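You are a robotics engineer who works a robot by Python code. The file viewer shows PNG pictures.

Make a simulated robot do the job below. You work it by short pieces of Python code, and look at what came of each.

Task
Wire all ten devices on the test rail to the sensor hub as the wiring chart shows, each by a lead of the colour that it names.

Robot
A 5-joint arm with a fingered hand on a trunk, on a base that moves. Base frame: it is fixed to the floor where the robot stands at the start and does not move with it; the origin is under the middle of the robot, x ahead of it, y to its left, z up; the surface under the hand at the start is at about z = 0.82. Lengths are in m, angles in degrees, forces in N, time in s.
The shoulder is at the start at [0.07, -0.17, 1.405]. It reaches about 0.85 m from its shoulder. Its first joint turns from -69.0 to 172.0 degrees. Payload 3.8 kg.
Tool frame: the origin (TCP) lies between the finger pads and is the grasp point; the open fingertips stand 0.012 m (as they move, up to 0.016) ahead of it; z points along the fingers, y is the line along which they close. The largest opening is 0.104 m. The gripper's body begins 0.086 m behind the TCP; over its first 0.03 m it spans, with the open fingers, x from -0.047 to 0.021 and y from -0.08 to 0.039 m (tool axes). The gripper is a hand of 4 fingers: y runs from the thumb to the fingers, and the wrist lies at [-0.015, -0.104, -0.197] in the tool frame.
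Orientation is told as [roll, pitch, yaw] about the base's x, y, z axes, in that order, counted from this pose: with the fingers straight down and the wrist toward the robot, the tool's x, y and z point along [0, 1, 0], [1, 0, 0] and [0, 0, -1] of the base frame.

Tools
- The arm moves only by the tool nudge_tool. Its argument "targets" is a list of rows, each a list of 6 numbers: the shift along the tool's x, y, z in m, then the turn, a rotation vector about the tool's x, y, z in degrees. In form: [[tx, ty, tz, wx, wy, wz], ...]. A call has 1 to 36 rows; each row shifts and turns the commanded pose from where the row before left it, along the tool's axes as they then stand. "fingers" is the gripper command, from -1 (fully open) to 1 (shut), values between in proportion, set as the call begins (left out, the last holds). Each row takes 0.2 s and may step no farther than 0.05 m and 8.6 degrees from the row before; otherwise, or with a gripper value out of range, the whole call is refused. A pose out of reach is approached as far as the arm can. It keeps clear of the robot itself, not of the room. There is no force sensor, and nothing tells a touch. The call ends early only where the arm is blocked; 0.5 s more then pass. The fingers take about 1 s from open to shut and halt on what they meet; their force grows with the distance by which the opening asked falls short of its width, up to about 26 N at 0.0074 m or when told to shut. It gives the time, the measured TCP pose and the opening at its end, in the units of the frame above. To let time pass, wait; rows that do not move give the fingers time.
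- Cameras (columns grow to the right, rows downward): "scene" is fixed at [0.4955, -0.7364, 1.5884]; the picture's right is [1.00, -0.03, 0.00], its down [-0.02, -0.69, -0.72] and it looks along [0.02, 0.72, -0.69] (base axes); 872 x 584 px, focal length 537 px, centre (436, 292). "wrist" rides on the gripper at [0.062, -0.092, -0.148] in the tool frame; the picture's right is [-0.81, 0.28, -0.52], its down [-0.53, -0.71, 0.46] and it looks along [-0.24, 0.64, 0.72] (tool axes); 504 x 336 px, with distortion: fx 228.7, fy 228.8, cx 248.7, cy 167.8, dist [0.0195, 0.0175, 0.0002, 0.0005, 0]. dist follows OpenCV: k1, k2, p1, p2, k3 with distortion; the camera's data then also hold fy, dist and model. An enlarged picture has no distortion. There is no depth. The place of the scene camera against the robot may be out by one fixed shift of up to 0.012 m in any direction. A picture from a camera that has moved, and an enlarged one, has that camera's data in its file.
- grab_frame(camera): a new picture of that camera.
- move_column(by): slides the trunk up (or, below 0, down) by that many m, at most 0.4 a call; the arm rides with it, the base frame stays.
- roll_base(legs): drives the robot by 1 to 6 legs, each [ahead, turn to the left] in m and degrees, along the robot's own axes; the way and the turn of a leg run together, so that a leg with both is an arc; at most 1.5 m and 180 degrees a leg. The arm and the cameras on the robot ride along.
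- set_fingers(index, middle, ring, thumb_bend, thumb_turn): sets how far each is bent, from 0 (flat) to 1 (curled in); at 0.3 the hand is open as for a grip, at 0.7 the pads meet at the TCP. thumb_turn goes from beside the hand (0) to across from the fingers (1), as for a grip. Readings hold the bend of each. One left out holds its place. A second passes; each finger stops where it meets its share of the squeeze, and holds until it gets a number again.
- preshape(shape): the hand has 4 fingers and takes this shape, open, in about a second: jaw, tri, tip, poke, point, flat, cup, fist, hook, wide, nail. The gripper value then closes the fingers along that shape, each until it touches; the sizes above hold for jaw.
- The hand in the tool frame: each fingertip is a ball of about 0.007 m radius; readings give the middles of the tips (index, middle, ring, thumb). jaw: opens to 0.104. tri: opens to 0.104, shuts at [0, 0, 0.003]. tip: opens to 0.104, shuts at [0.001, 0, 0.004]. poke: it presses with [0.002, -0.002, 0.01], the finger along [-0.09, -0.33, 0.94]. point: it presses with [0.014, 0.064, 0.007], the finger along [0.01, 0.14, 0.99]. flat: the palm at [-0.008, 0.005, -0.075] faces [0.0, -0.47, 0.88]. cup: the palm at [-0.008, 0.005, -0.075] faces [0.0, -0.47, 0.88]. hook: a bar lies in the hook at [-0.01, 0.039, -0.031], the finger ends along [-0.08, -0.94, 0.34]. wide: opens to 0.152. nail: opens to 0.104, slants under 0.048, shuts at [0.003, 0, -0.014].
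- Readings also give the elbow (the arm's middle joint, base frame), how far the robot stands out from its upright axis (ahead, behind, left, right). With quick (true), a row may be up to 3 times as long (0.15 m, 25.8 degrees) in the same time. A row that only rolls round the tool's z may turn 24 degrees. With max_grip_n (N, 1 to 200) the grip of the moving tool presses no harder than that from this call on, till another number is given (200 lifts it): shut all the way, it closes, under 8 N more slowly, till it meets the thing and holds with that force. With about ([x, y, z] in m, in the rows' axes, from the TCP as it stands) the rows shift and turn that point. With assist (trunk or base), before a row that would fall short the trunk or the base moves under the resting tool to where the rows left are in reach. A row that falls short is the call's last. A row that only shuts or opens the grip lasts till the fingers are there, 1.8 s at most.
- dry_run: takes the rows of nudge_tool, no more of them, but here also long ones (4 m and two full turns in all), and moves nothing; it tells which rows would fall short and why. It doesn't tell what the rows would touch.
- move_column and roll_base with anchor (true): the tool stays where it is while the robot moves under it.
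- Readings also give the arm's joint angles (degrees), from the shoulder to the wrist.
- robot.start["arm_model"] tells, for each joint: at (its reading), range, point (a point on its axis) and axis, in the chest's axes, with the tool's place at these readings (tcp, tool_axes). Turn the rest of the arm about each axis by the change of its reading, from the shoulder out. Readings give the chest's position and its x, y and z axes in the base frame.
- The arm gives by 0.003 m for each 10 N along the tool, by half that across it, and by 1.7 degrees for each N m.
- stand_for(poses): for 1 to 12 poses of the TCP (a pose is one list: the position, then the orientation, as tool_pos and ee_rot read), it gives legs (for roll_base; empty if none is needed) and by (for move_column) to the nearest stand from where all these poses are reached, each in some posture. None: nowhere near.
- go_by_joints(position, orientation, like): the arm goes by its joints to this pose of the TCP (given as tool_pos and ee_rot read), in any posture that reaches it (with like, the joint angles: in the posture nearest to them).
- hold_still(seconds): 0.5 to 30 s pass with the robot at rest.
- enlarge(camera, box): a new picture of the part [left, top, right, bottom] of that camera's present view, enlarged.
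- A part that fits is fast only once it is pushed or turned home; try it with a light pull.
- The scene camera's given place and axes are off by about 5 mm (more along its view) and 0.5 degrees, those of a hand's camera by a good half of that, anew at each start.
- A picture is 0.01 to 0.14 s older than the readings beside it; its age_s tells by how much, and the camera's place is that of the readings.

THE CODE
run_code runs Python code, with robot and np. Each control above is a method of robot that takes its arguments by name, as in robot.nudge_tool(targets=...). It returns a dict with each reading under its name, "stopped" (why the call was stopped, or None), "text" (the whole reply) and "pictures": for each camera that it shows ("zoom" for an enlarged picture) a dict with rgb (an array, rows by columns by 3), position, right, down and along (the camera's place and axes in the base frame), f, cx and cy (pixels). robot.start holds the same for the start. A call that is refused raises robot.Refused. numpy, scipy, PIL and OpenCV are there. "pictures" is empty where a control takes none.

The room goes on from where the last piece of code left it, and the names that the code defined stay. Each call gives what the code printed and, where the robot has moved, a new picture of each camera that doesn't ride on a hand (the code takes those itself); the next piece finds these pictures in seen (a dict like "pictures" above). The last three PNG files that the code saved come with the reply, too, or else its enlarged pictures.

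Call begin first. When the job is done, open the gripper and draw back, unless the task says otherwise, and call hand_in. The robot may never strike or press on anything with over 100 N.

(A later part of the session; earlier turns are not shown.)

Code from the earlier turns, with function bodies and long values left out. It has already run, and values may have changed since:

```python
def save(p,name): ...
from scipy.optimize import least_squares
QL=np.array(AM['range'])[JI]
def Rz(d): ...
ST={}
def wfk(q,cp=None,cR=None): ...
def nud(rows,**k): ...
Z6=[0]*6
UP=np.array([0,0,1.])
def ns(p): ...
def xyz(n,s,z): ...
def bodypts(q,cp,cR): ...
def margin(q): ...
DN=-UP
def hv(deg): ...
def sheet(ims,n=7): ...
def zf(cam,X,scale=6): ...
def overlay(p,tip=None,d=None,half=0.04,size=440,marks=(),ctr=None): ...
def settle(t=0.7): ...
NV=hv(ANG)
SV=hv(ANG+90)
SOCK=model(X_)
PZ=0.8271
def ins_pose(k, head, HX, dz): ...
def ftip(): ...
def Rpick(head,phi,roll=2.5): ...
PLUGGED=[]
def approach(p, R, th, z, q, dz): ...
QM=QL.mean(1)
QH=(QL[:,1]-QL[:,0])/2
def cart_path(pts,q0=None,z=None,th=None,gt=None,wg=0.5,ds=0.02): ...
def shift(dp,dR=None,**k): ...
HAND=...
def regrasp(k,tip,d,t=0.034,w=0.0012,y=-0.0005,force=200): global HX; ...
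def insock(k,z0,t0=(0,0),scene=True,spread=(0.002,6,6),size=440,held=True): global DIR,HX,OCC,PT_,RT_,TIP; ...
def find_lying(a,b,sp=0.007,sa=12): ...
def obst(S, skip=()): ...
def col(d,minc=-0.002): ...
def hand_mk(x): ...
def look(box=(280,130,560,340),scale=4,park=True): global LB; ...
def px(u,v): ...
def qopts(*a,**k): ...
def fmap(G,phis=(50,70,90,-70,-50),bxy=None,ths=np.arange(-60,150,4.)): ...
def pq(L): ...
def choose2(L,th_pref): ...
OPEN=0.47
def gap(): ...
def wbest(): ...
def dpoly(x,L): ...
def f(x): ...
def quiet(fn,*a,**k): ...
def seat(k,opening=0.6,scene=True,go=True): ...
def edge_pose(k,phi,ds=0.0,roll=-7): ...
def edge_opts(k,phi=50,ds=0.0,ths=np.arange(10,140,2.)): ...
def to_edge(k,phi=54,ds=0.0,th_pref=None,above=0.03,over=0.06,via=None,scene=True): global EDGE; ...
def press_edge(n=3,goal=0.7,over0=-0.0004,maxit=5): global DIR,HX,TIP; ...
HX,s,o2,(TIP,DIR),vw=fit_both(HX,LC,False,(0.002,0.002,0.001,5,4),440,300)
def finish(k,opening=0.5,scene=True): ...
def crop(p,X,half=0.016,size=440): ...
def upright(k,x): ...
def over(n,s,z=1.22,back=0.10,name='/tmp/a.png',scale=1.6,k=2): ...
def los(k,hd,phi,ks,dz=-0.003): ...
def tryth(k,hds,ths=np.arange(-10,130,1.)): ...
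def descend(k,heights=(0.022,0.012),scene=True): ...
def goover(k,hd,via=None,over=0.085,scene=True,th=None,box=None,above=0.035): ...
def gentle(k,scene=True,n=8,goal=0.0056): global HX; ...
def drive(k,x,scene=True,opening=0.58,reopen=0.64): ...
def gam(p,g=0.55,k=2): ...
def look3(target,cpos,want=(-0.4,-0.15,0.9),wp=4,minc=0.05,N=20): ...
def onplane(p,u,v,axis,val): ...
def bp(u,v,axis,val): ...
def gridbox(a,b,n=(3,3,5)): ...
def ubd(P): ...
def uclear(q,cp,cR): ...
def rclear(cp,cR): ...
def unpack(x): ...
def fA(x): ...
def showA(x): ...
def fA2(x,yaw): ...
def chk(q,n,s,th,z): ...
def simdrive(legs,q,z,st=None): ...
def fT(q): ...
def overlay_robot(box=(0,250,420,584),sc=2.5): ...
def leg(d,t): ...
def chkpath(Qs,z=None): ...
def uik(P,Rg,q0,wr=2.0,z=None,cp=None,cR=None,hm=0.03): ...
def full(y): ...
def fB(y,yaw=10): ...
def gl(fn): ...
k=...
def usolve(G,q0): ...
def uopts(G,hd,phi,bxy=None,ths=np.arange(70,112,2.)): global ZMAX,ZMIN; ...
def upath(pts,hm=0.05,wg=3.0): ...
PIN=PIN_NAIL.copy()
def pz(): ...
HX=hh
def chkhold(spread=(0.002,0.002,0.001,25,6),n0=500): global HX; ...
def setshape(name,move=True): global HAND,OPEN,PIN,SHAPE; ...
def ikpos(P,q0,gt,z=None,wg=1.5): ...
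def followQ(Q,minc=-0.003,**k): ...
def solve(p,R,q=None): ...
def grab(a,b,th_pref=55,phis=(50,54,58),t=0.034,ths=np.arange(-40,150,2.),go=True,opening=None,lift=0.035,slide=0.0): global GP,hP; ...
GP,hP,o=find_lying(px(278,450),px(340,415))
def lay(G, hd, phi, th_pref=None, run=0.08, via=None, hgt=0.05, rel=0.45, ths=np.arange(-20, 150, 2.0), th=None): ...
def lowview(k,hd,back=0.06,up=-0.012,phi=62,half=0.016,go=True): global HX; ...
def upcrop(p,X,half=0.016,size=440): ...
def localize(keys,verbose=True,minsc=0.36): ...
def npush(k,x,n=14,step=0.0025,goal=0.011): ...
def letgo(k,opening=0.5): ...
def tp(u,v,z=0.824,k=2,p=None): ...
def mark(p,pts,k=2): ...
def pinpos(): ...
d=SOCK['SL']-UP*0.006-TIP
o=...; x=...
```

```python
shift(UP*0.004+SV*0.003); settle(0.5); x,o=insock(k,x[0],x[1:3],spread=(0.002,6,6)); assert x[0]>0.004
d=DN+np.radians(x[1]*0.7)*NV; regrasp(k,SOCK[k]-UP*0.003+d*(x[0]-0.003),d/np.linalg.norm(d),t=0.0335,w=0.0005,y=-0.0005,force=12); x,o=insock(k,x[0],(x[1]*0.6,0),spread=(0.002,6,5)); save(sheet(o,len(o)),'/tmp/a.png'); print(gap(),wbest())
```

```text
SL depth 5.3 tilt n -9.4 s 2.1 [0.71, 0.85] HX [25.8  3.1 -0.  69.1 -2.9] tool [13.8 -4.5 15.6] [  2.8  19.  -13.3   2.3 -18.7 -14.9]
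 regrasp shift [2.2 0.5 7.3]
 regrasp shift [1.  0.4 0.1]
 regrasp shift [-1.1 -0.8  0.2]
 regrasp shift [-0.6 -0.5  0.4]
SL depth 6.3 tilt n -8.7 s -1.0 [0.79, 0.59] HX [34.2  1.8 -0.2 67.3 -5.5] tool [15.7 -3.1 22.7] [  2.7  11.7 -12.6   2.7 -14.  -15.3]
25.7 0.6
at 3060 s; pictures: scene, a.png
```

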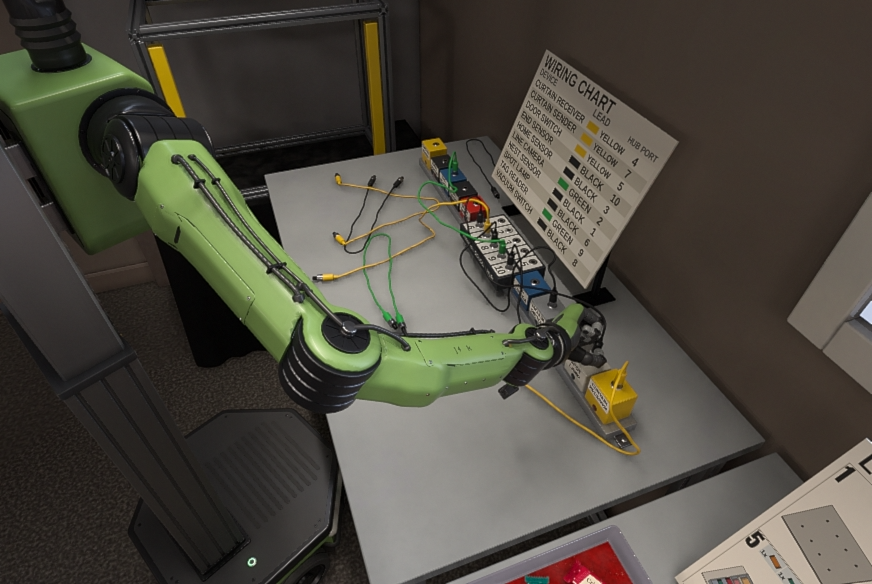

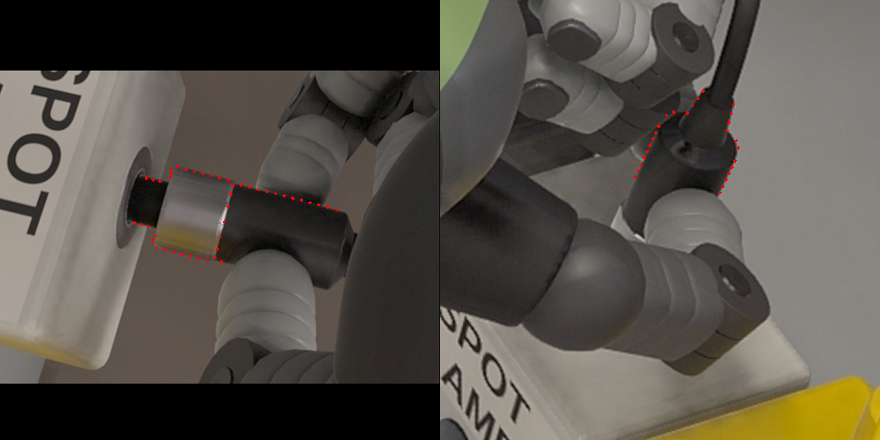

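```python
for i in range(4):
    if np.degrees(np.linalg.norm(DIR[:2]))<2.5: break
    shift(np.clip(np.r_[DIR[:2],0]*0.022,-0.002,0.002)-UP*0.0003); settle(0.5); x,o=insock(k,x[0],(x[1]*0.5,0),spread=(0.002,6,5))
assert abs(x[1])<4
x=npush(k,x)
```

```text
SL depth 2.9 tilt n -3.1 s -1.6 [0.89, 0.51] HX [33.3  1.  -0.8 62.  -4.3] tool [14.  -2.6 25.3] [  4.1   9.9 -13.5   1.9 -13.4 -15.1]
SL depth 5.3 tilt n -4.7 s -2.5 [0.63, 0.45] HX [33.3  2.9  1.2 63.2 -5.6] tool [12.4 -2.9 23. ] [  3.1  10.4 -13.4   2.  -12.2 -14.4]
SL depth 5.0 tilt n 0.9 s -0.3 [0.86, 0.45] HX [33.5  0.4 -0.9 58.6 -1.6] tool [12.4 -3.6 23.4] [  4.2  10.1 -13.2   0.9 -12.9 -15.4]
SL depth 6.1 tilt n 2.1 s 1.0 [0.34, 0.42] HX [32.7 -0.9 -0.  58.1  0.1] tool [12.5 -5.7 21.6] [  2.7  10.9 -12.5   1.7 -11.5 -15.2]
SL depth 6.0 tilt n 2.1 s 0.4 [0.8, 0.44] HX [32.3 -0.7 -1.  57.9 -0.6] tool [12.9 -4.4 21.2] [  2.7  10.9 -12.5   1.7 -11.5 -15.2]
SL depth 7.7 tilt n -1.0 s -0.4 [0.68, 0.51] HX [32.1  1.4  0.6 60.6 -2.5] tool [12.  -4.7 19.4] [  2.7  10.9 -12.5   2.4 -11.4 -15.4]
SL depth 6.8 tilt n 0.0 s -1.0 [0.78, 0.48] HX [32.1  1.2  0.2 59.7 -2.7] tool [11.6 -3.8 20.3] [  2.7  10.9 -12.5   1.2 -12.3 -15.7]
SL depth 8.9 tilt n -0.4 s 1.3 [0.58, 0.45] HX [32.2 -0.1 -0.4 60.7 -0.8] tool [13.4 -5.5 18.2] [  2.7  10.9 -12.5   1.9 -11.9 -15.8]
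SL depth 10.7 tilt n -0.9 s 1.1 [0.55, 0.48] HX [32.1  0.3 -0.1 61.1 -1.2] tool [13.1 -5.1 16.4] [  2.7  10.9 -12.5   1.9 -11.9 -15.8]
SL depth 10.9 tilt n 0.2 s 1.0 [0.53, 0.49] HX [32.   0.1 -0.2 60.1 -0.9] tool [12.8 -5.  16.2] [  2.7  10.9 -12.5   1.9 -11.9 -15.8]
SL depth 10.8 tilt n 1.1 s 2.2 [0.45, 0.48] HX [31.6 -0.3 -0.2 60.   0.8] tool [12.8 -5.8 15.8] [  2.7  10.9 -12.5   1.9 -11.9 -15.8]
at 3078 s; pictures: scene, a.png
```

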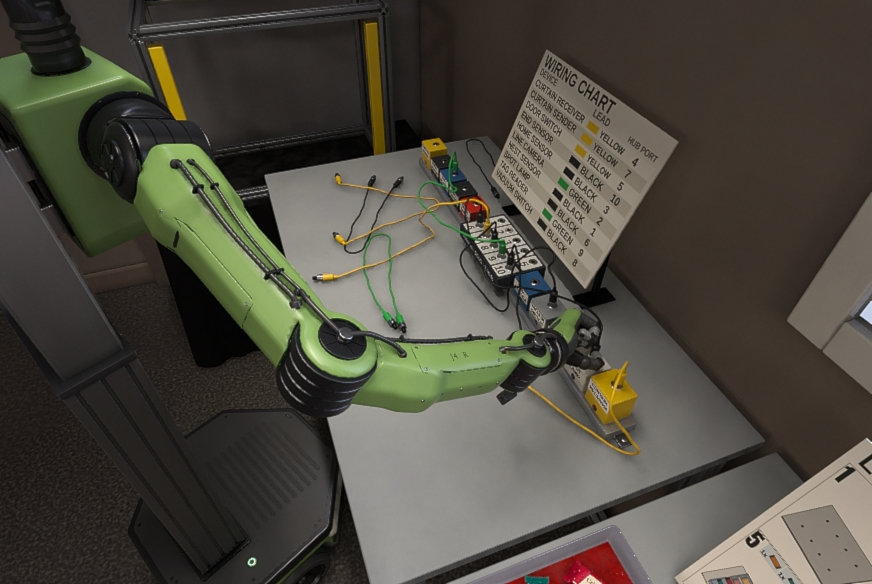

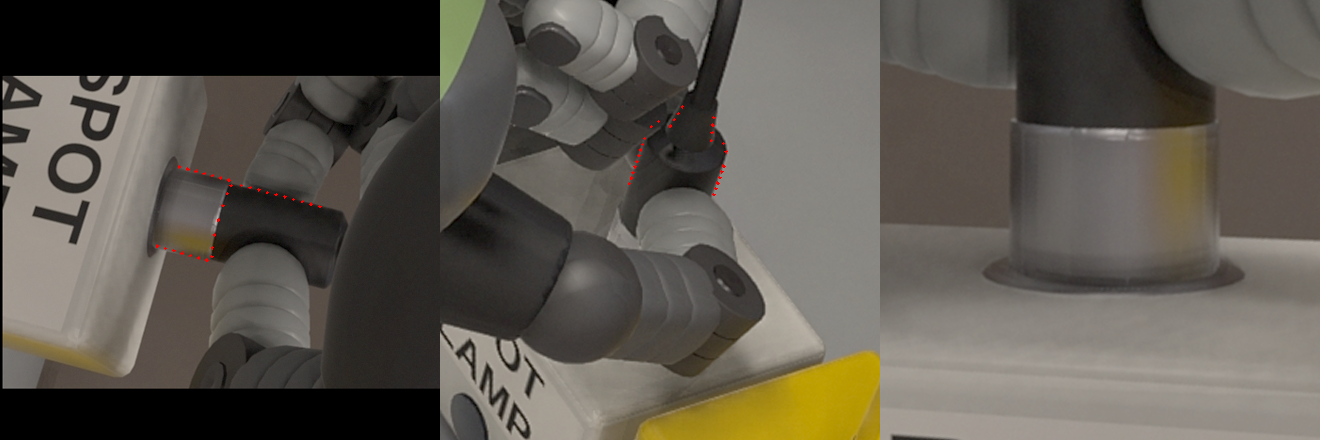

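```python
letgo('SL',opening=0.54); look((290,130,650,480),3); print(PLUGGED)
```

```text
['10', 'ES', '6', '7', '8', '9', 'TR', 'CR', 'VS', 'SL']
at 3097 s; pictures: scene, b.png, a.png
```

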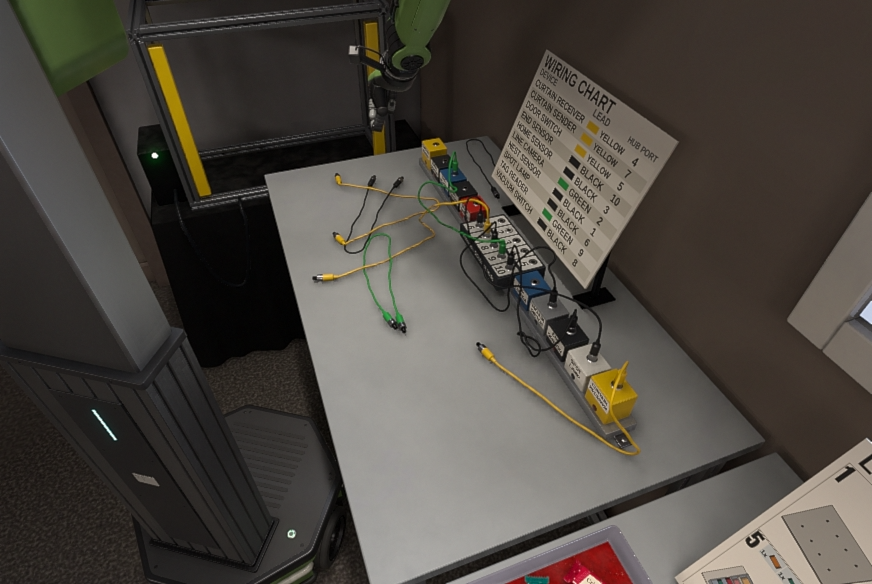

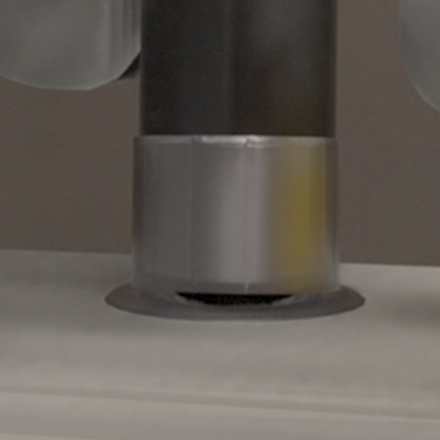

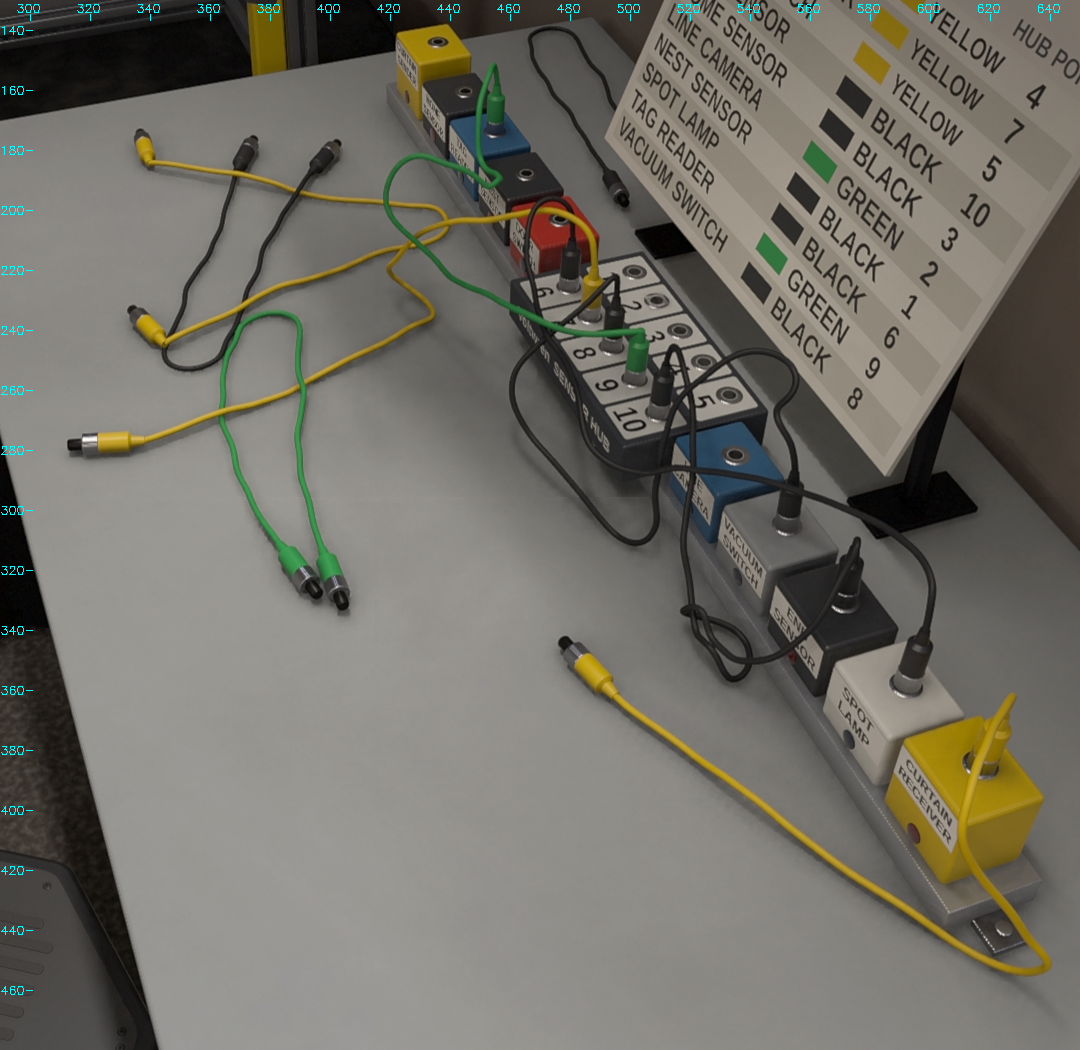

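```python
Gf,hf,_=find_lying(px(316,589),px(283,548)); Gr,hr,_=find_lying(px(343,601),px(326,553))
def sp(u,v,z=0.823): return onplane(seen['scene'],*px(u,v),2,z)
for nm,uv in dict(f1=(256,510),f2=(238,475),r1=(310,510),r2=(298,465),mid=(283,510)).items(): print(nm,np.round(sp(*uv),3))
for d,G0,h0 in((0,Gr,hr),(0.03,Gr,hr+10)):
  for phi in(55,70,90,110,125,-55,-70,-90,-110,-125):
    L=qopts(G0+NV*d,h0,phi,np.arange(-40,175,4.)); print(d,phi,[(int(l[0]),int(margin(l[2]))) for l in L])
for h in range(-180,180,30):
    L=qopts(xyz(0.40,-0.08,PZ),h,90,np.arange(-20,140,4.)); print(h,[(int(l[0]),int(margin(l[2]))) for l in L])
```

```text
plug [ 0.3983 -0.1382  0.8271] head -60.0 [1.85]
plug [ 0.4184 -0.1527  0.8271] head -73.8 [1.7]
f1 [ 0.387 -0.082  0.823]
f2 [ 0.384 -0.045  0.823]
r1 [ 0.421 -0.095  0.823]
r2 [ 0.426 -0.049  0.823]
mid [ 0.404 -0.089  0.823]
0 55 []
0 70 []
0 90 []
0 110 []
0 125 []
0 -55 [(80, 6), (84, 10), (88, 10), (92, 8), (96, 6), (100, 4)]
0 -70 [(64, 4), (68, 7), (72, 10), (76, 12), (80, 6)]
0 -90 [(36, 5), (40, 11)]
0 -110 [(48, 5), (52, 13), (56, 25)]
0 -125 [(44, 12), (48, 19), (52, 21), (56, 24)]
0.03 55 []
0.03 70 []
0.03 90 []
0.03 110 []
0.03 125 []
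0.03 -55 [(72, 7), (76, 10), (80, 12), (84, 8), (88, 4)]
0.03 -70 [(56, 7), (60, 9), (64, 12), (68, 13), (72, 14), (76, 6)]
0.03 -90 [(24, 21), (56, 39), (60, 6), (60, 31)]
0.03 -110 [(48, 14), (52, 15), (56, 16), (60, 18), (64, 22)]
0.03 -125 [(44, 19), (48, 18), (52, 18), (56, 18), (60, 20), (64, 22)]
-180 [(52, 10), (56, 9), (60, 7), (64, 6), (68, 5), (72, 5), (76, 5), (80, 6), (84, 7), (88, 9)]
-150 [(52, 11), (56, 7), (60, 4)]
-120 [(52, 9), (56, 4)]
-90 [(12, 4)]
-60 []
-30 []
0 []
30 [(76, 5)]
60 [(80, 9), (84, 16), (88, 22), (92, 24)]
90 [(80, 5), (84, 7)]
120 [(48, 8)]
150 [(60, 4), (64, 9), (68, 12), (72, 16)]
at 3097 s; pictures: 5565_zoom.png, 5566_zoom.png
```

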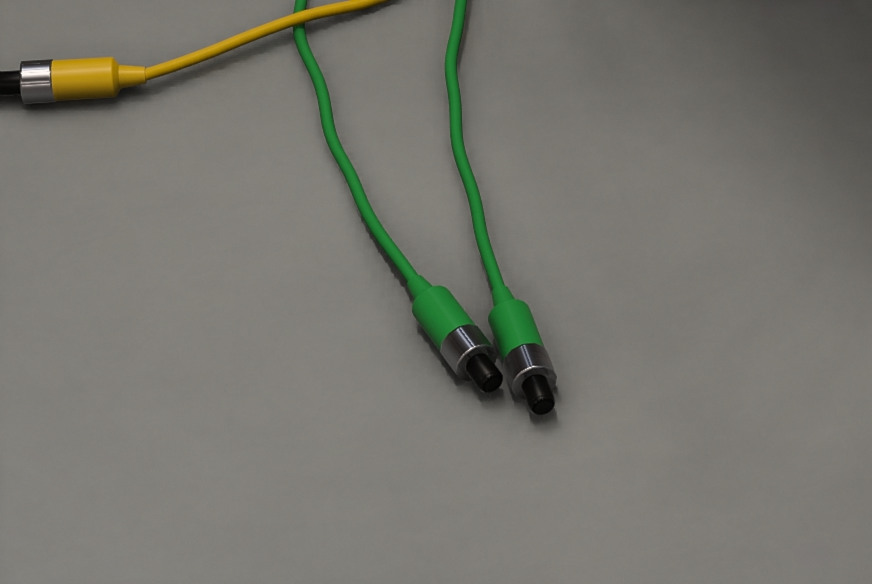

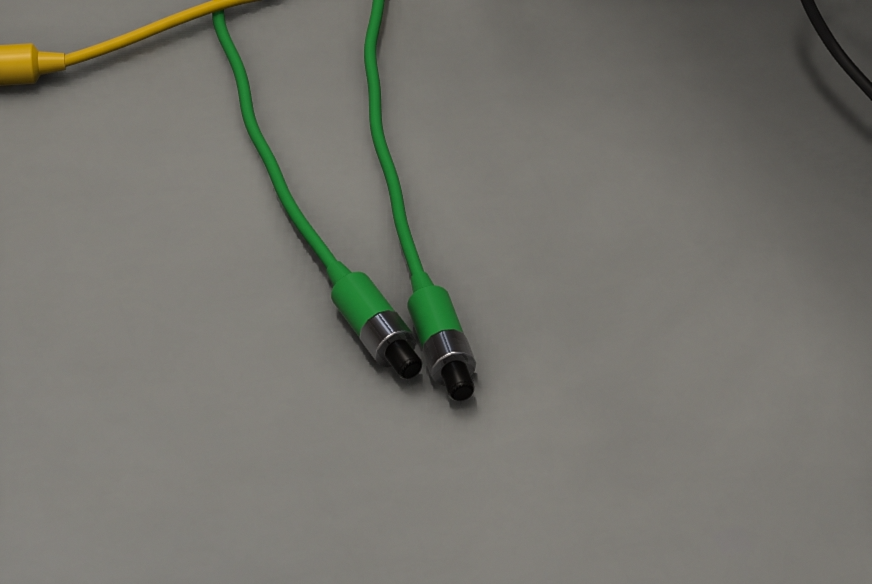

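```python
def sweep(pts,h,th_pref,ths=np.arange(-20,140,2.),wg=0.3,lift=0.08,zt=0.0012):
    nud([Z6],fingers=1,max_grip_n=15); P0=xyz(*pts[0],PZ+zt); R=Rpick(h,90,0); opt=choose2(qopts(P0,h,90,ths),th_pref); pq([opt])
    approach(P0-R@PIN,R,opt[0],opt[1],opt[2],0.02); settle(0.5); col(P0[2]-pinpos()[2]); settle(0.5); z=pinpos()[2]; print(ns(pinpos()))
    Q=cart_path([xyz(*p,z)-ST['R']@PIN for p in pts[1:]],gt=np.array([0,0,1.]),wg=wg,ds=0.008)
    zs=[(wfk(q)[0]+wfk(q)[1]@PIN)[2] for q in Q]; print(np.round(zs,4)); assert min(zs)>PZ-0.0005
    followQ(Q,step=0.006); settle(0.5); shift(-(xyz(*pts[-1],0)-xyz(*pts[-2],0))*0.1); col(lift); nud([Z6],fingers=OPEN)
sweep([(0.405,-0.085),(0.420,-0.108),(0.427,-0.132),(0.452,-0.150)],60,88)
look((290,130,650,480),3)
```

```text
th 86 z 1.375 [-40.  33. 113. -93. 133.] m 21 g 2.3
[ 0.4032 -0.0857  0.8288]
  wp [ 0.418 -0.11   0.815] err 0.000 [ -43.   37.  116. -100.  135.] g [ 0.02 -0.07  1.  ] clear 0.001 lim 15
  wp [ 0.425 -0.134  0.814] err 0.000 [ -44.   39.  115. -100.  135.] g [ 0.05 -0.12  0.99] clear -0.001 lim 15
  wp [ 0.45  -0.152  0.815] err 0.000 [-45.  41. 111. -99. 136.] g [ 0.05 -0.18  0.98] clear -0.002 lim 15
[0.8288 0.8287 0.8287 0.8287 0.8286 0.8286 0.8285 0.8285 0.8285 0.8284 0.8284 0.8284]
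at 3127 s; pictures: scene, a.png
```

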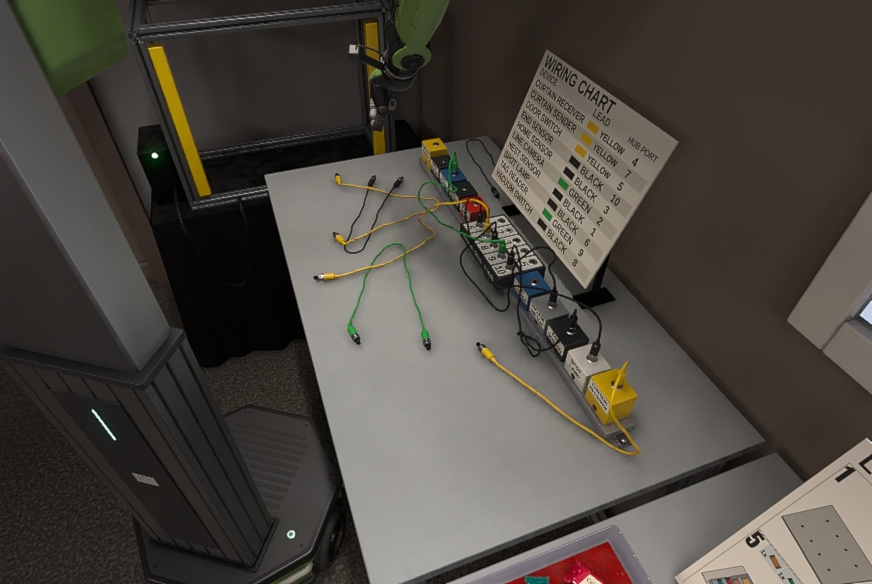

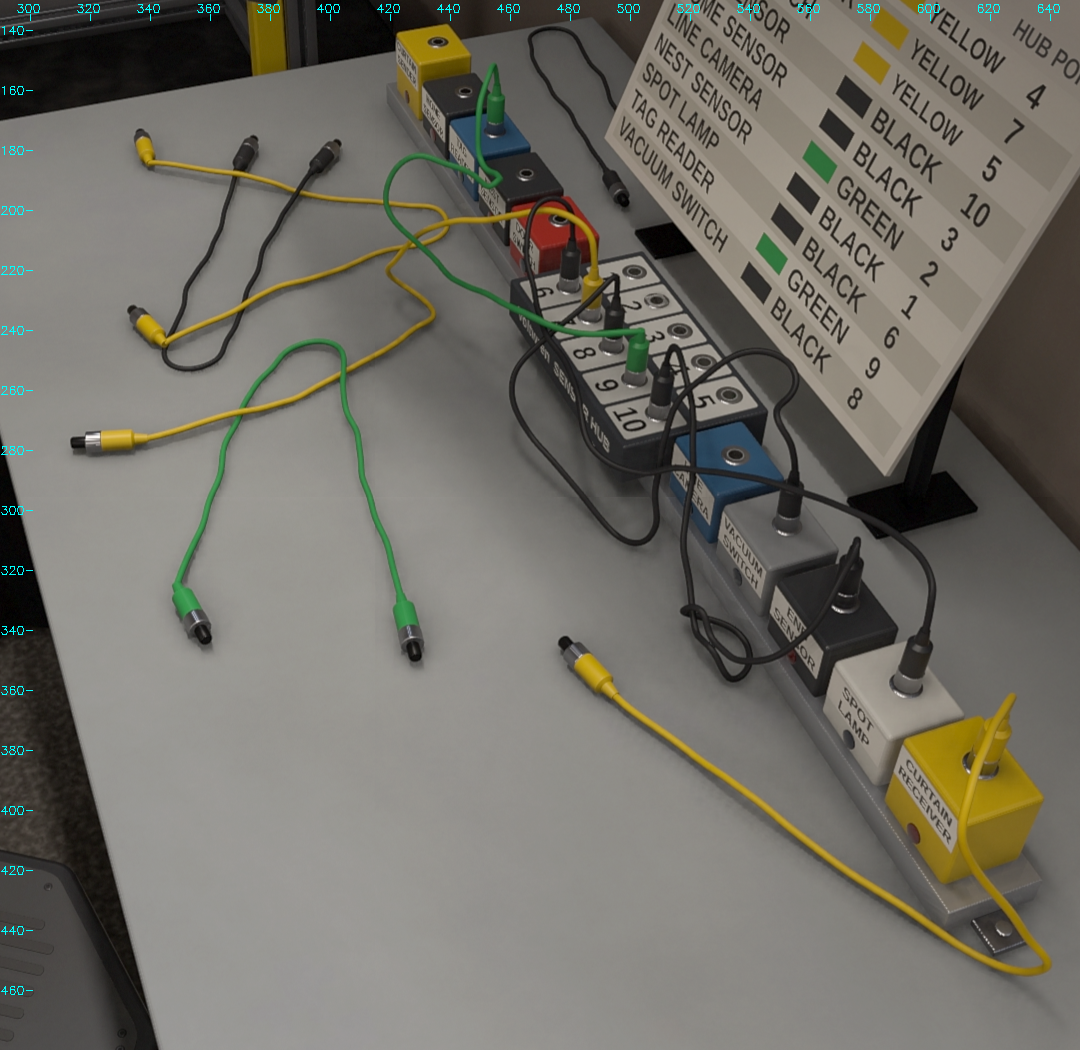

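```python
Gf,hf,_=find_lying(px(205,635),px(180,590)); Gr,hr,_=find_lying(px(416,652),px(403,602))
for phi in(55,70,90,110,125,-55,-70,-90,-100,-110,-125):
    L=qopts(Gr,hr,phi,np.arange(-40,175,4.)); print(phi,[(int(l[0]),int(margin(l[2])),float(round(l[1],2)),float(round(l[3],1))) for l in L])
```

```text
plug [ 0.3239 -0.1509  0.8271] head -64.3 [1.88]
plug [ 0.451  -0.2092  0.8271] head -80.3 [1.78]
55 []
70 []
90 []
110 []
125 []
-55 [(64, 4, 1.23, 2.4), (68, 9, 1.26, 2.6), (72, 14, 1.29, 2.7), (76, 19, 1.31, 2.8), (80, 18, 1.33, 2.9), (84, 15, 1.35, 3.0), (88, 14, 1.37, 3.0), (92, 12, 1.39, 3.0), (96, 11, 1.4, 2.9), (100, 11, 1.42, 2.9)]
-70 [(48, 4, 1.18, 2.0), (52, 12, 1.22, 2.6), (56, 16, 1.26, 3.1), (60, 19, 1.28, 3.5), (64, 22, 1.3, 3.7), (68, 21, 1.32, 4.0), (72, 17, 1.33, 4.1), (76, 12, 1.34, 4.3), (80, 8, 1.35, 4.3), (84, 4, 1.36, 4.4)]
-90 [(28, 19, 1.23, 1.3), (32, 27, 1.29, 2.8), (36, 31, 1.32, 5.5), (60, 19, 1.32, 3.0)]
-100 [(-4, 5, 1.42, 4.2), (0, 7, 1.38, 3.1), (4, 9, 1.34, 2.2), (8, 12, 1.28, 1.3), (44, 5, 1.2, 2.9), (48, 7, 1.22, 2.7), (52, 10, 1.25, 1.9)]
-110 [(40, 10, 1.18, 2.4), (44, 14, 1.21, 2.1), (48, 16, 1.25, 1.6), (52, 21, 1.31, 1.0)]
-125 [(40, 19, 1.2, 1.7), (44, 21, 1.25, 1.6), (48, 22, 1.3, 1.4), (52, 25, 1.36, 1.3), (56, 30, 1.42, 1.2)]
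at 3127 s; pictures: 5590_zoom.png, 5591_zoom.png
```

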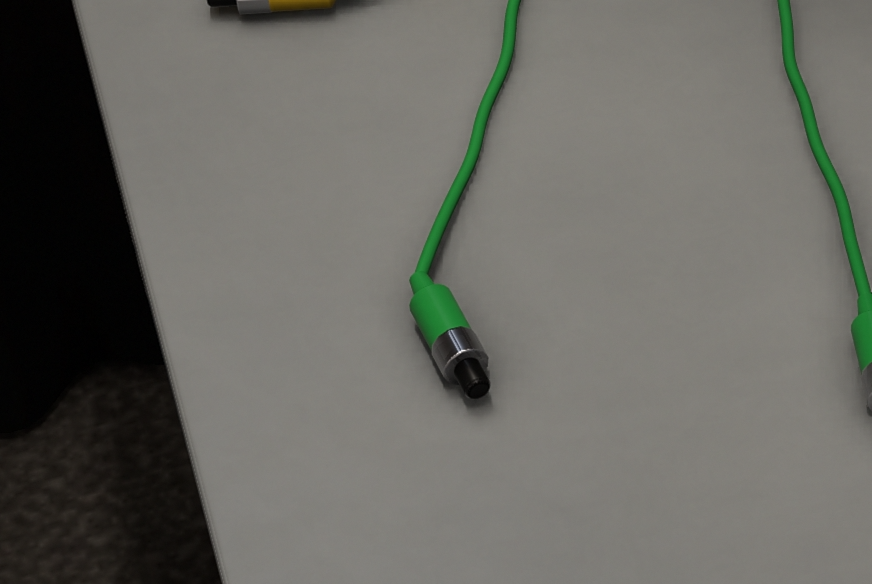

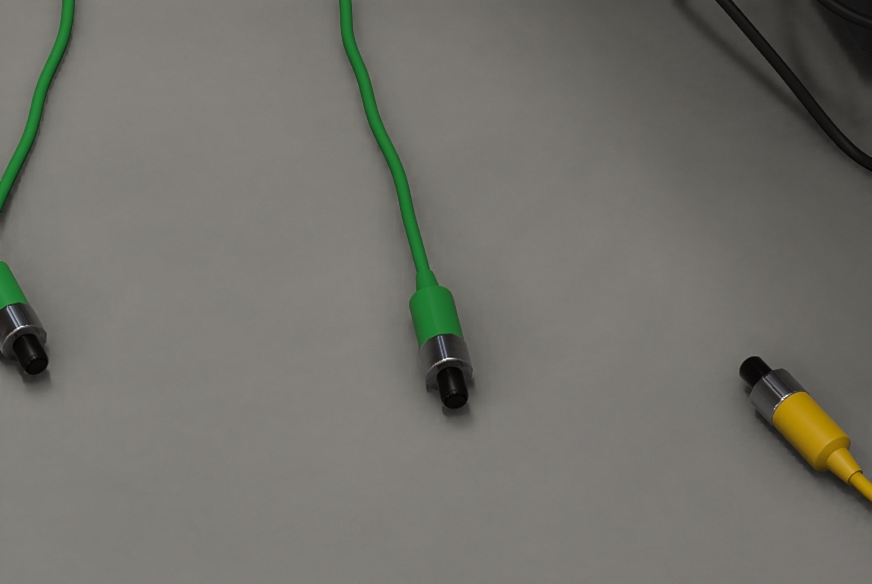

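```python
import time; t0=time.time()
for G in[(0.42,-0.10),(0.40,-0.30),(0.40,-0.45)]:
    print(G); fmap(xyz(*G,PZ),phis=(55,-70,-90,-110),ths=np.arange(-40,130,6.))
print(time.time()-t0)
```

```text
(0.42, -0.1)
      -180  -120  -60   0     60    120   
  55  ++................++#.....+..#######
 -70  .....+.++##++..#.+######+++++.......
 -90  ...+++###+++##+##+##+++++++.........
-110  ....++....#++######+++..............
(0.4, -0.3)
      -180  -120  -60   0     60    120   
  55  ...............+++#+....+.########++
 -70  ...++++####++#+#######++............
 -90  +.++####+###########++..............
-110  ++##+++#+######+++++................
(0.4, -0.45)
      -180  -120  -60   0     60    120   
  55  ........++.+......##+.#++#######++..
 -70  +++++######+########+++...........+.
 -90  +++#####+########+++.........+.+.++.
-110  ####+#########++++........+.....++++
18.73969531059265
at 3127 s; pictures: none, as the robot has not moved
```

```python
keepP=list(PLUGGED); keepH=HX.copy(); setshape('tip',move=False)
def insclear(k,hd,phi,t=0.034):
    p,R=ins_pose(k,hd,np.array([t,0,0,phi,0]),-0.0115); S=np.c_[p+HAND[:,:3]@R.T,HAND[:,3]]; c=obst(S); return c.min(),int(c.argmin())
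for k,extra in(('1',[]),('1',['2']),('2',[]),('2',['1']),('3',['1','2']),('4',['3']),('4',['3','5']),('5',['4']),('5',['4','LC'])):
    PLUGGED[:]=keepP+extra
    for phi in(40,48): print(k,extra,phi,[(hd,round(insclear(k,hd,phi)[0]*1000)) for hd in range(-20,40,5)])
PLUGGED[:]=keepP; setshape('nail',move=False)
```

```text
1 [] 40 [(-20, 4), (-15, 5), (-10, 5), (-5, 6), (0, 8), (5, 11), (10, 14), (15, 13), (20, 10), (25, 7), (30, 5), (35, 3)]
1 [] 48 [(-20, 0), (-15, -1), (-10, -1), (-5, -1), (0, 1), (5, 4), (10, 7), (15, 8), (20, 5), (25, 2), (30, -1), (35, -3)]
1 ['2'] 40 [(-20, 4), (-15, 5), (-10, 2), (-5, -1), (0, -4), (5, -7), (10, -9), (15, -11), (20, -11), (25, -11), (30, -11), (35, -9)]
1 ['2'] 48 [(-20, 0), (-15, -1), (-10, -1), (-5, -1), (0, -2), (5, -5), (10, -8), (15, -11), (20, -11), (25, -11), (30, -11), (35, -11)]
2 [] 40 [(-20, 4), (-15, 5), (-10, 5), (-5, 6), (0, 8), (5, 10), (10, 9), (15, 9), (20, 10), (25, 7), (30, 5), (35, 3)]
2 [] 48 [(-20, 0), (-15, -1), (-10, -1), (-5, -1), (0, 1), (5, 4), (10, 4), (15, 5), (20, 5), (25, 2), (30, -1), (35, -3)]
2 ['1'] 40 [(-20, -7), (-15, -5), (-10, -4), (-5, -1), (0, 1), (5, 3), (10, 6), (15, 6), (20, 7), (25, 7), (30, 5), (35, 3)]
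2 ['1'] 48 [(-20, -7), (-15, -5), (-10, -3), (-5, -1), (0, 1), (5, 4), (10, 4), (15, 5), (20, 5), (25, 2), (30, -1), (35, -3)]
3 ['1', '2'] 40 [(-20, -7), (-15, -5), (-10, -4), (-5, -1), (0, 1), (5, 3), (10, 6), (15, 6), (20, 7), (25, 7), (30, 5), (35, 3)]
3 ['1', '2'] 48 [(-20, -7), (-15, -5), (-10, -3), (-5, -1), (0, 1), (5, 4), (10, 4), (15, 5), (20, 5), (25, 2), (30, -1), (35, -3)]
4 ['3'] 40 [(-20, -7), (-15, -5), (-10, -4), (-5, -1), (0, 1), (5, 3), (10, 6), (15, 6), (20, 7), (25, 7), (30, 5), (35, 3)]
4 ['3'] 48 [(-20, -7), (-15, -5), (-10, -3), (-5, -1), (0, 1), (5, 4), (10, 4), (15, 5), (20, 5), (25, 2), (30, -1), (35, -3)]
4 ['3', '5'] 40 [(-20, -7), (-15, -5), (-10, -4), (-5, -1), (0, -4), (5, -7), (10, -9), (15, -11), (20, -11), (25, -11), (30, -11), (35, -9)]
4 ['3', '5'] 48 [(-20, -7), (-15, -5), (-10, -3), (-5, -1), (0, -2), (5, -5), (10, -8), (15, -11), (20, -11), (25, -11), (30, -11), (35, -11)]
5 ['4'] 40 [(-20, -7), (-15, -5), (-10, -4), (-5, -1), (0, 1), (5, 3), (10, 6), (15, 6), (20, 7), (25, 7), (30, 5), (35, 3)]
5 ['4'] 48 [(-20, -7), (-15, -5), (-10, -3), (-5, 0), (0, 2), (5, 5), (10, 4), (15, 5), (20, 5), (25, 2), (30, -1), (35, -3)]
5 ['4', 'LC'] 40 [(-20, -7), (-15, -5), (-10, -4), (-5, -1), (0, 1), (5, 3), (10, 1), (15, 0), (20, 1), (25, 2), (30, 2), (35, 3)]
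5 ['4', 'LC'] 48 [(-20, -7), (-15, -5), (-10, -3), (-5, 0), (0, 2), (5, 2), (10, -2), (15, -4), (20, -4), (25, -5), (30, -5), (35, -5)]
at 3127 s; pictures: none, as the robot has not moved
```

```python
o=grab(px(416,652),px(403,602),th_pref=50,phis=(-110,-115),t=0.033,ths=np.arange(36,60,1.))
```

```text
plug [ 0.451  -0.2092  0.8271] head -80.3 [1.78]
phi -110
  th 50 z 1.277 [-47.  64. 120. -40. 108.] m 18 g 1.3
Traceback (most recent call last):
  File "code379", line 1, in <module>
    o=grab(px(416,652),px(403,602),th_pref=50,phis=(-110,-115),t=0.033,ths=np.arange(36,60,1.))
  File "code321", line 11, in grab
    o=pick(GP,hP,opt,phi=phi,t=t,opening=opening,lift=lift,slide=slide,force=5 if SHAPE=='nail' else 11); print('w',wbest(),'gap',gap())
  File "code160", line 24, in pick
    o=pick_here(G,h,phi=phi,t=t,force=force,lift=lift,press=0.001,slide=slide,minsc=minsc); return o[:1]+inhand()
  File "code160", line 7, in pick_here
    if s[0]<minsc: save(sheet(ims,len(ims)),'/tmp/a.png'); raise RuntimeError(('fit',s))
                                                           ^^^^^^^^^^^^^^^^^^^^^^^^^^^^^
RuntimeError: ('fit', [0.38])
at 3136 s; pictures: scene, a.png
```

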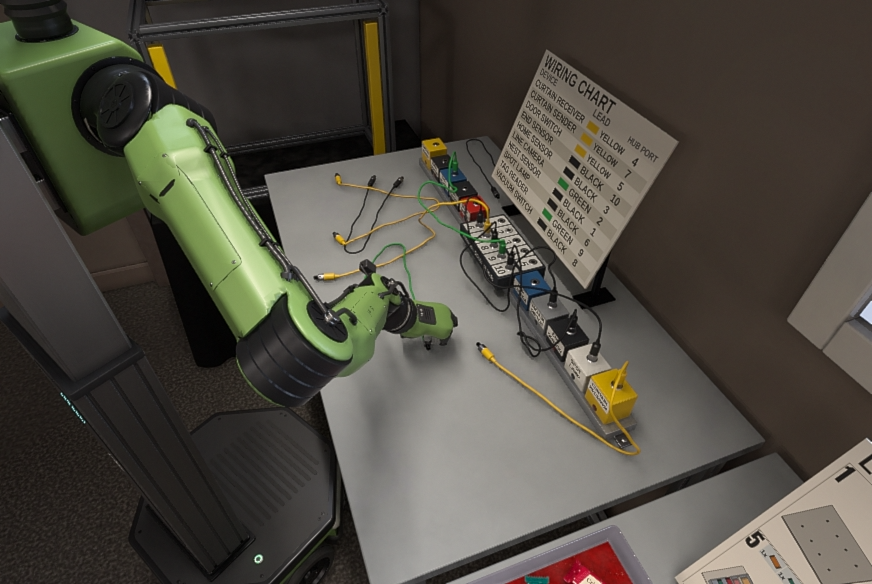

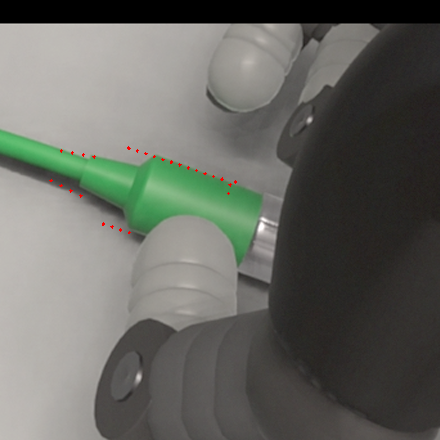

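```python
p=zf('wrist',GP,3.5); ims=[overlay(p,GP+(0.033+a)*hv(hP),hv(hP),half=0.04,size=500) for a in(0,0.002)]; save(np.hstack(ims),'/tmp/a.png'); print(ns(GP-pinpos()))
```

```text
[-0.0009 -0.0002 -0.0181]
at 3136 s; pictures: a.png
```

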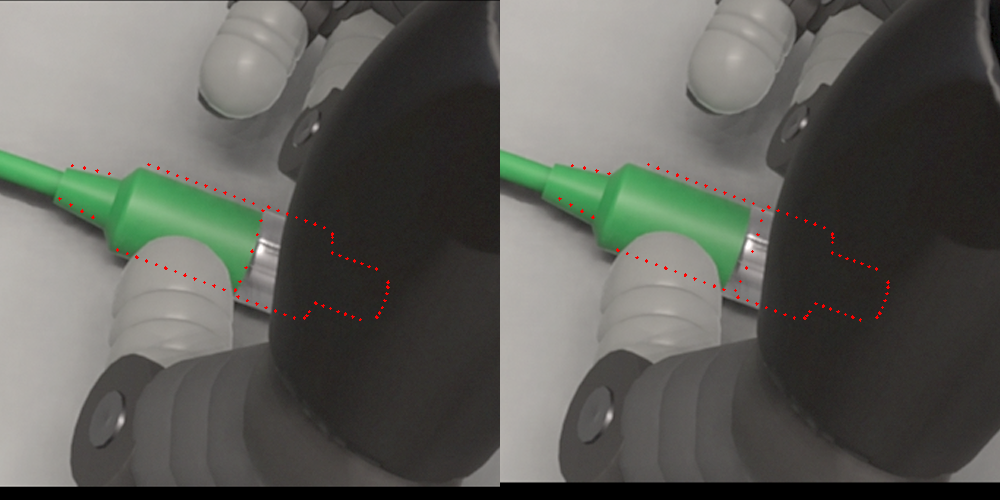

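```python
def blind(G,phi,t=0.033,lift=0.035,press=0.0008):
    global HX
    dp=G-pinpos()
    if np.linalg.norm(dp[:2])>0.0008: shift(dp*[1,1,0]); settle(0.5)
    col(G[2]-pinpos()[2]+0.005); settle(0.5); col(G[2]-pinpos()[2]-press)
    nud([Z6],fingers=1,max_grip_n=5); col(0.008); col(lift-0.008); nud([Z6],fingers=1,max_grip_n=10); settle(0.5); HX=np.array([t,0.001,0,phi,0.]); print('gap',gap(),ftip())
blind(GP-NV*0.0007,-110)
a,d=hand_mk(HX); p=zf('wrist',pinpos(),3.5); p2=zf('scene',pinpos(),6); save(np.hstack([overlay(q_,ST['p']+ST['R']@a,ST['R']@d,half=0.05,size=500) for q_ in(p,p2)]),'/tmp/a.png')
```

```text
gap 26.3 [  3.3  10.3 -13.7   3.4 -16.  -15.8]
at 3144 s; pictures: scene, a.png
```

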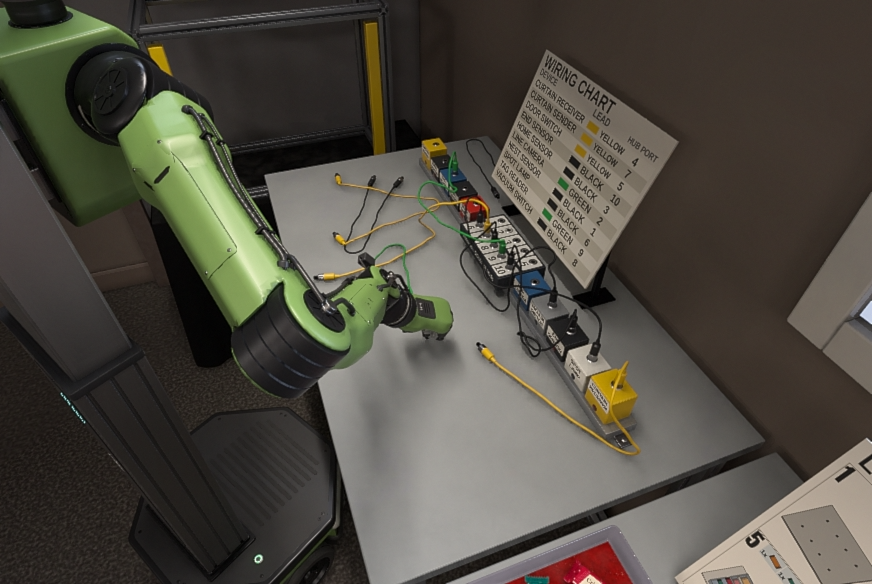

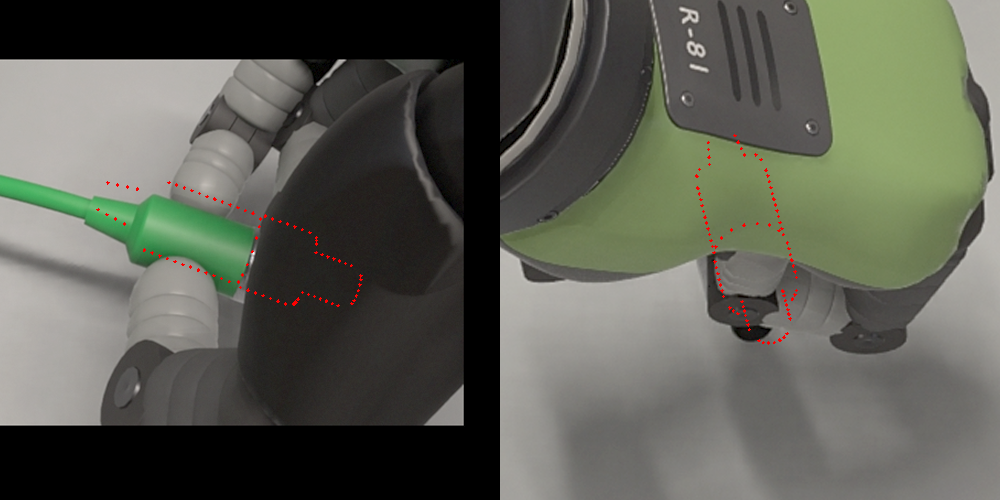

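```python
gt=np.array([0.8,0,0.6])
print(ns(ST['p']),ST['cp'][2])
Q1=cart_path([xyz(0.46,-0.10,1.03),xyz(0.46,0.0,1.08)],z=1.43,gt=gt,wg=0.5)
Q2=cart_path([xyz(0.46,0.12,1.15),xyz(0.46,0.22,1.22),xyz(0.46,0.25,1.33),xyz(0.46,0.2,1.45),xyz(0.45,0.12,1.52)],q0=Q1[-1],z=1.48,gt=gt,wg=1.0)
for q in Q2[::5]+Q2[-1:]:
    S=bodypts(q,np.r_[ST['cp'][:2],1.48],ST['cR']); print(np.round(ns(S[[0,18,19,24,-1],:3]),2).tolist())
```

```text
[ 0.4519 -0.2077  0.846 ] 1.3017
  wp [ 0.46 -0.1   1.03] err 0.000 [-37.  54. 126. -29.  69.] g [-0.27 -0.31  0.91] clear 0.170 lim 18
  wp [ 0.46 -0.    1.08] err 0.000 [-27.  23. 128. -22.  29.] g [-0.15 -0.66  0.74] clear 0.217 lim 16
  wp [0.461 0.119 1.15 ] err 0.001 [  6. -14. 127. -86. -51.] g [ 0.4  -0.12  0.91] clear 0.273 lim 9
  wp [0.465 0.216 1.218] err 0.007 [  28.  -15.  112. -106.   34.] g [-0.5   0.22  0.84] clear 0.276 lim 8
  wp [0.486 0.234 1.326] err 0.031 [  36.  -16.  118. -107.   49.] g [-0.7   0.15  0.7 ] clear 0.310 lim 7
  wp [0.475 0.192 1.449] err 0.017 [  41.  -15.  135. -106.   45.] g [-0.8  -0.21  0.57] clear 0.337 lim 7
  wp [0.491 0.154 1.525] err 0.053 [  53.  -14.  137. -107.  -22.] g [ 0.24 -0.7   0.67] clear 0.364 lim 7
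[[0.46, 0.02, 1.16], [0.28, -0.03, 1.18], [0.29, -0.11, 1.21], [0.07, -0.28, 1.16], [0.29, -0.11, 1.21]]
[[0.46, 0.12, 1.16], [0.29, 0.05, 1.23], [0.33, 0.0, 1.3], [0.1, -0.09, 1.15], [0.33, 0.0, 1.3]]
[[0.47, 0.19, 1.2], [0.36, 0.14, 1.35], [0.42, 0.08, 1.39], [0.23, -0.01, 1.19], [0.42, 0.08, 1.39]]
[[0.49, 0.22, 1.26], [0.43, 0.17, 1.44], [0.42, 0.08, 1.42], [0.24, 0.01, 1.21], [0.42, 0.08, 1.42]]
[[0.5, 0.22, 1.35], [0.41, 0.15, 1.51], [0.4, 0.07, 1.48], [0.26, 0.02, 1.23], [0.4, 0.07, 1.48]]
[[0.49, 0.19, 1.44], [0.36, 0.1, 1.56], [0.36, 0.02, 1.52], [0.28, 0.03, 1.24], [0.36, 0.02, 1.52]]
[[0.49, 0.17, 1.52], [0.31, 0.09, 1.56], [0.34, 0.01, 1.57], [0.32, 0.05, 1.29], [0.34, 0.01, 1.57]]
[[0.49, 0.16, 1.55], [0.31, 0.08, 1.55], [0.34, 0.0, 1.59], [0.33, 0.05, 1.31], [0.34, 0.0, 1.59]]
at 3144 s; pictures: none, as the robot has not moved
```

```python
def postures(P,th,z,gt,wg=2.0,N=30,seed=0,ref=None):
    rng=np.random.default_rng(seed); cp=np.r_[ST['cp'][:2],z]; cR=Rz(th); out=[]; gt=np.array(gt,float)/np.linalg.norm(gt)
    for i in range(N):
        q0=ST['q'] if i==0 else rng.uniform(QL[:,0]+10,QL[:,1]-10)
        def f(q):
            p,R=wfk(q,cp,cR); return np.r_[(p+R@PIN-P)*100,(R.T@DN-gt)*wg,np.maximum(np.abs(q-QM)-(QH-12),0)**2*0.1,(q-(ST['q'] if ref is None else ref))*0.002]
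        s=least_squares(f,q0,method='lm'); q=s.x
        if s.cost<1.5 and not any(np.abs(q-o[1]).max()<15 for o in out): out.append((s.cost,q))
    out.sort(key=lambda o:o[0])
    for c,q in out[:3]:
        p,R=wfk(q,cp,cR); S=bodypts(q,cp,cR); print('  th',th,'cost %.2f'%c,np.round(q),'g',np.round(R.T@DN,2),'x',np.round(ns(R[:,0]),1),'z',np.round(ns(R[:,2]),1),'elbow',np.round(ns(S[24,:3]),2))
    return [o[1] for o in out]
for P in[(0.46,0.22,1.2),(0.46,0.18,1.50)]:
    for th in(80,100,115): print(P); postures(xyz(*P),th,1.48,[0.85,0,0.5],N=12)
```

```text
(0.46, 0.22, 1.2)
  th 80 cost 0.10 [-18.  40. 133. -39. -31.] g [ 0.91 -0.11  0.41] x [-0.4 -0.1 -0.9] z [ 0.8  0.4 -0.4] elbow [ 0.33 -0.23  1.22]
  th 80 cost 0.24 [  6.  19. 133. -93. -44.] g [0.72 0.16 0.68] x [-0.7 -0.1 -0.7] z [ 0.7 -0.1 -0.7] elbow [ 0.29 -0.07  1.16]
  th 80 cost 0.72 [-44. 136. 123. -13.  46.] g [0.52 0.35 0.78] x [-0.4 -0.8 -0.5] z [ 0.6  0.2 -0.8] elbow [ 0.46 -0.02  1.63]
(0.46, 0.22, 1.2)
  th 100 cost 0.08 [-54. 102.  72.  89. -31.] g [ 0.87 -0.02  0.5 ] x [ 0.3 -0.4 -0.9] z [-0.5  0.7 -0.5] elbow [0.5  0.01 1.5 ]
(0.46, 0.22, 1.2)
(0.46, 0.18, 1.5)
  th 80 cost 0.05 [ -2. 114.  96.  75.  22.] g [ 0.86 -0.01  0.51] x [ 0.1 -0.5 -0.9] z [-0.2  0.8 -0.5] elbow [ 0.45 -0.2   1.62]
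(0.46, 0.18, 1.5)
(0.46, 0.18, 1.5)
at 3144 s; pictures: none, as the robot has not moved
```

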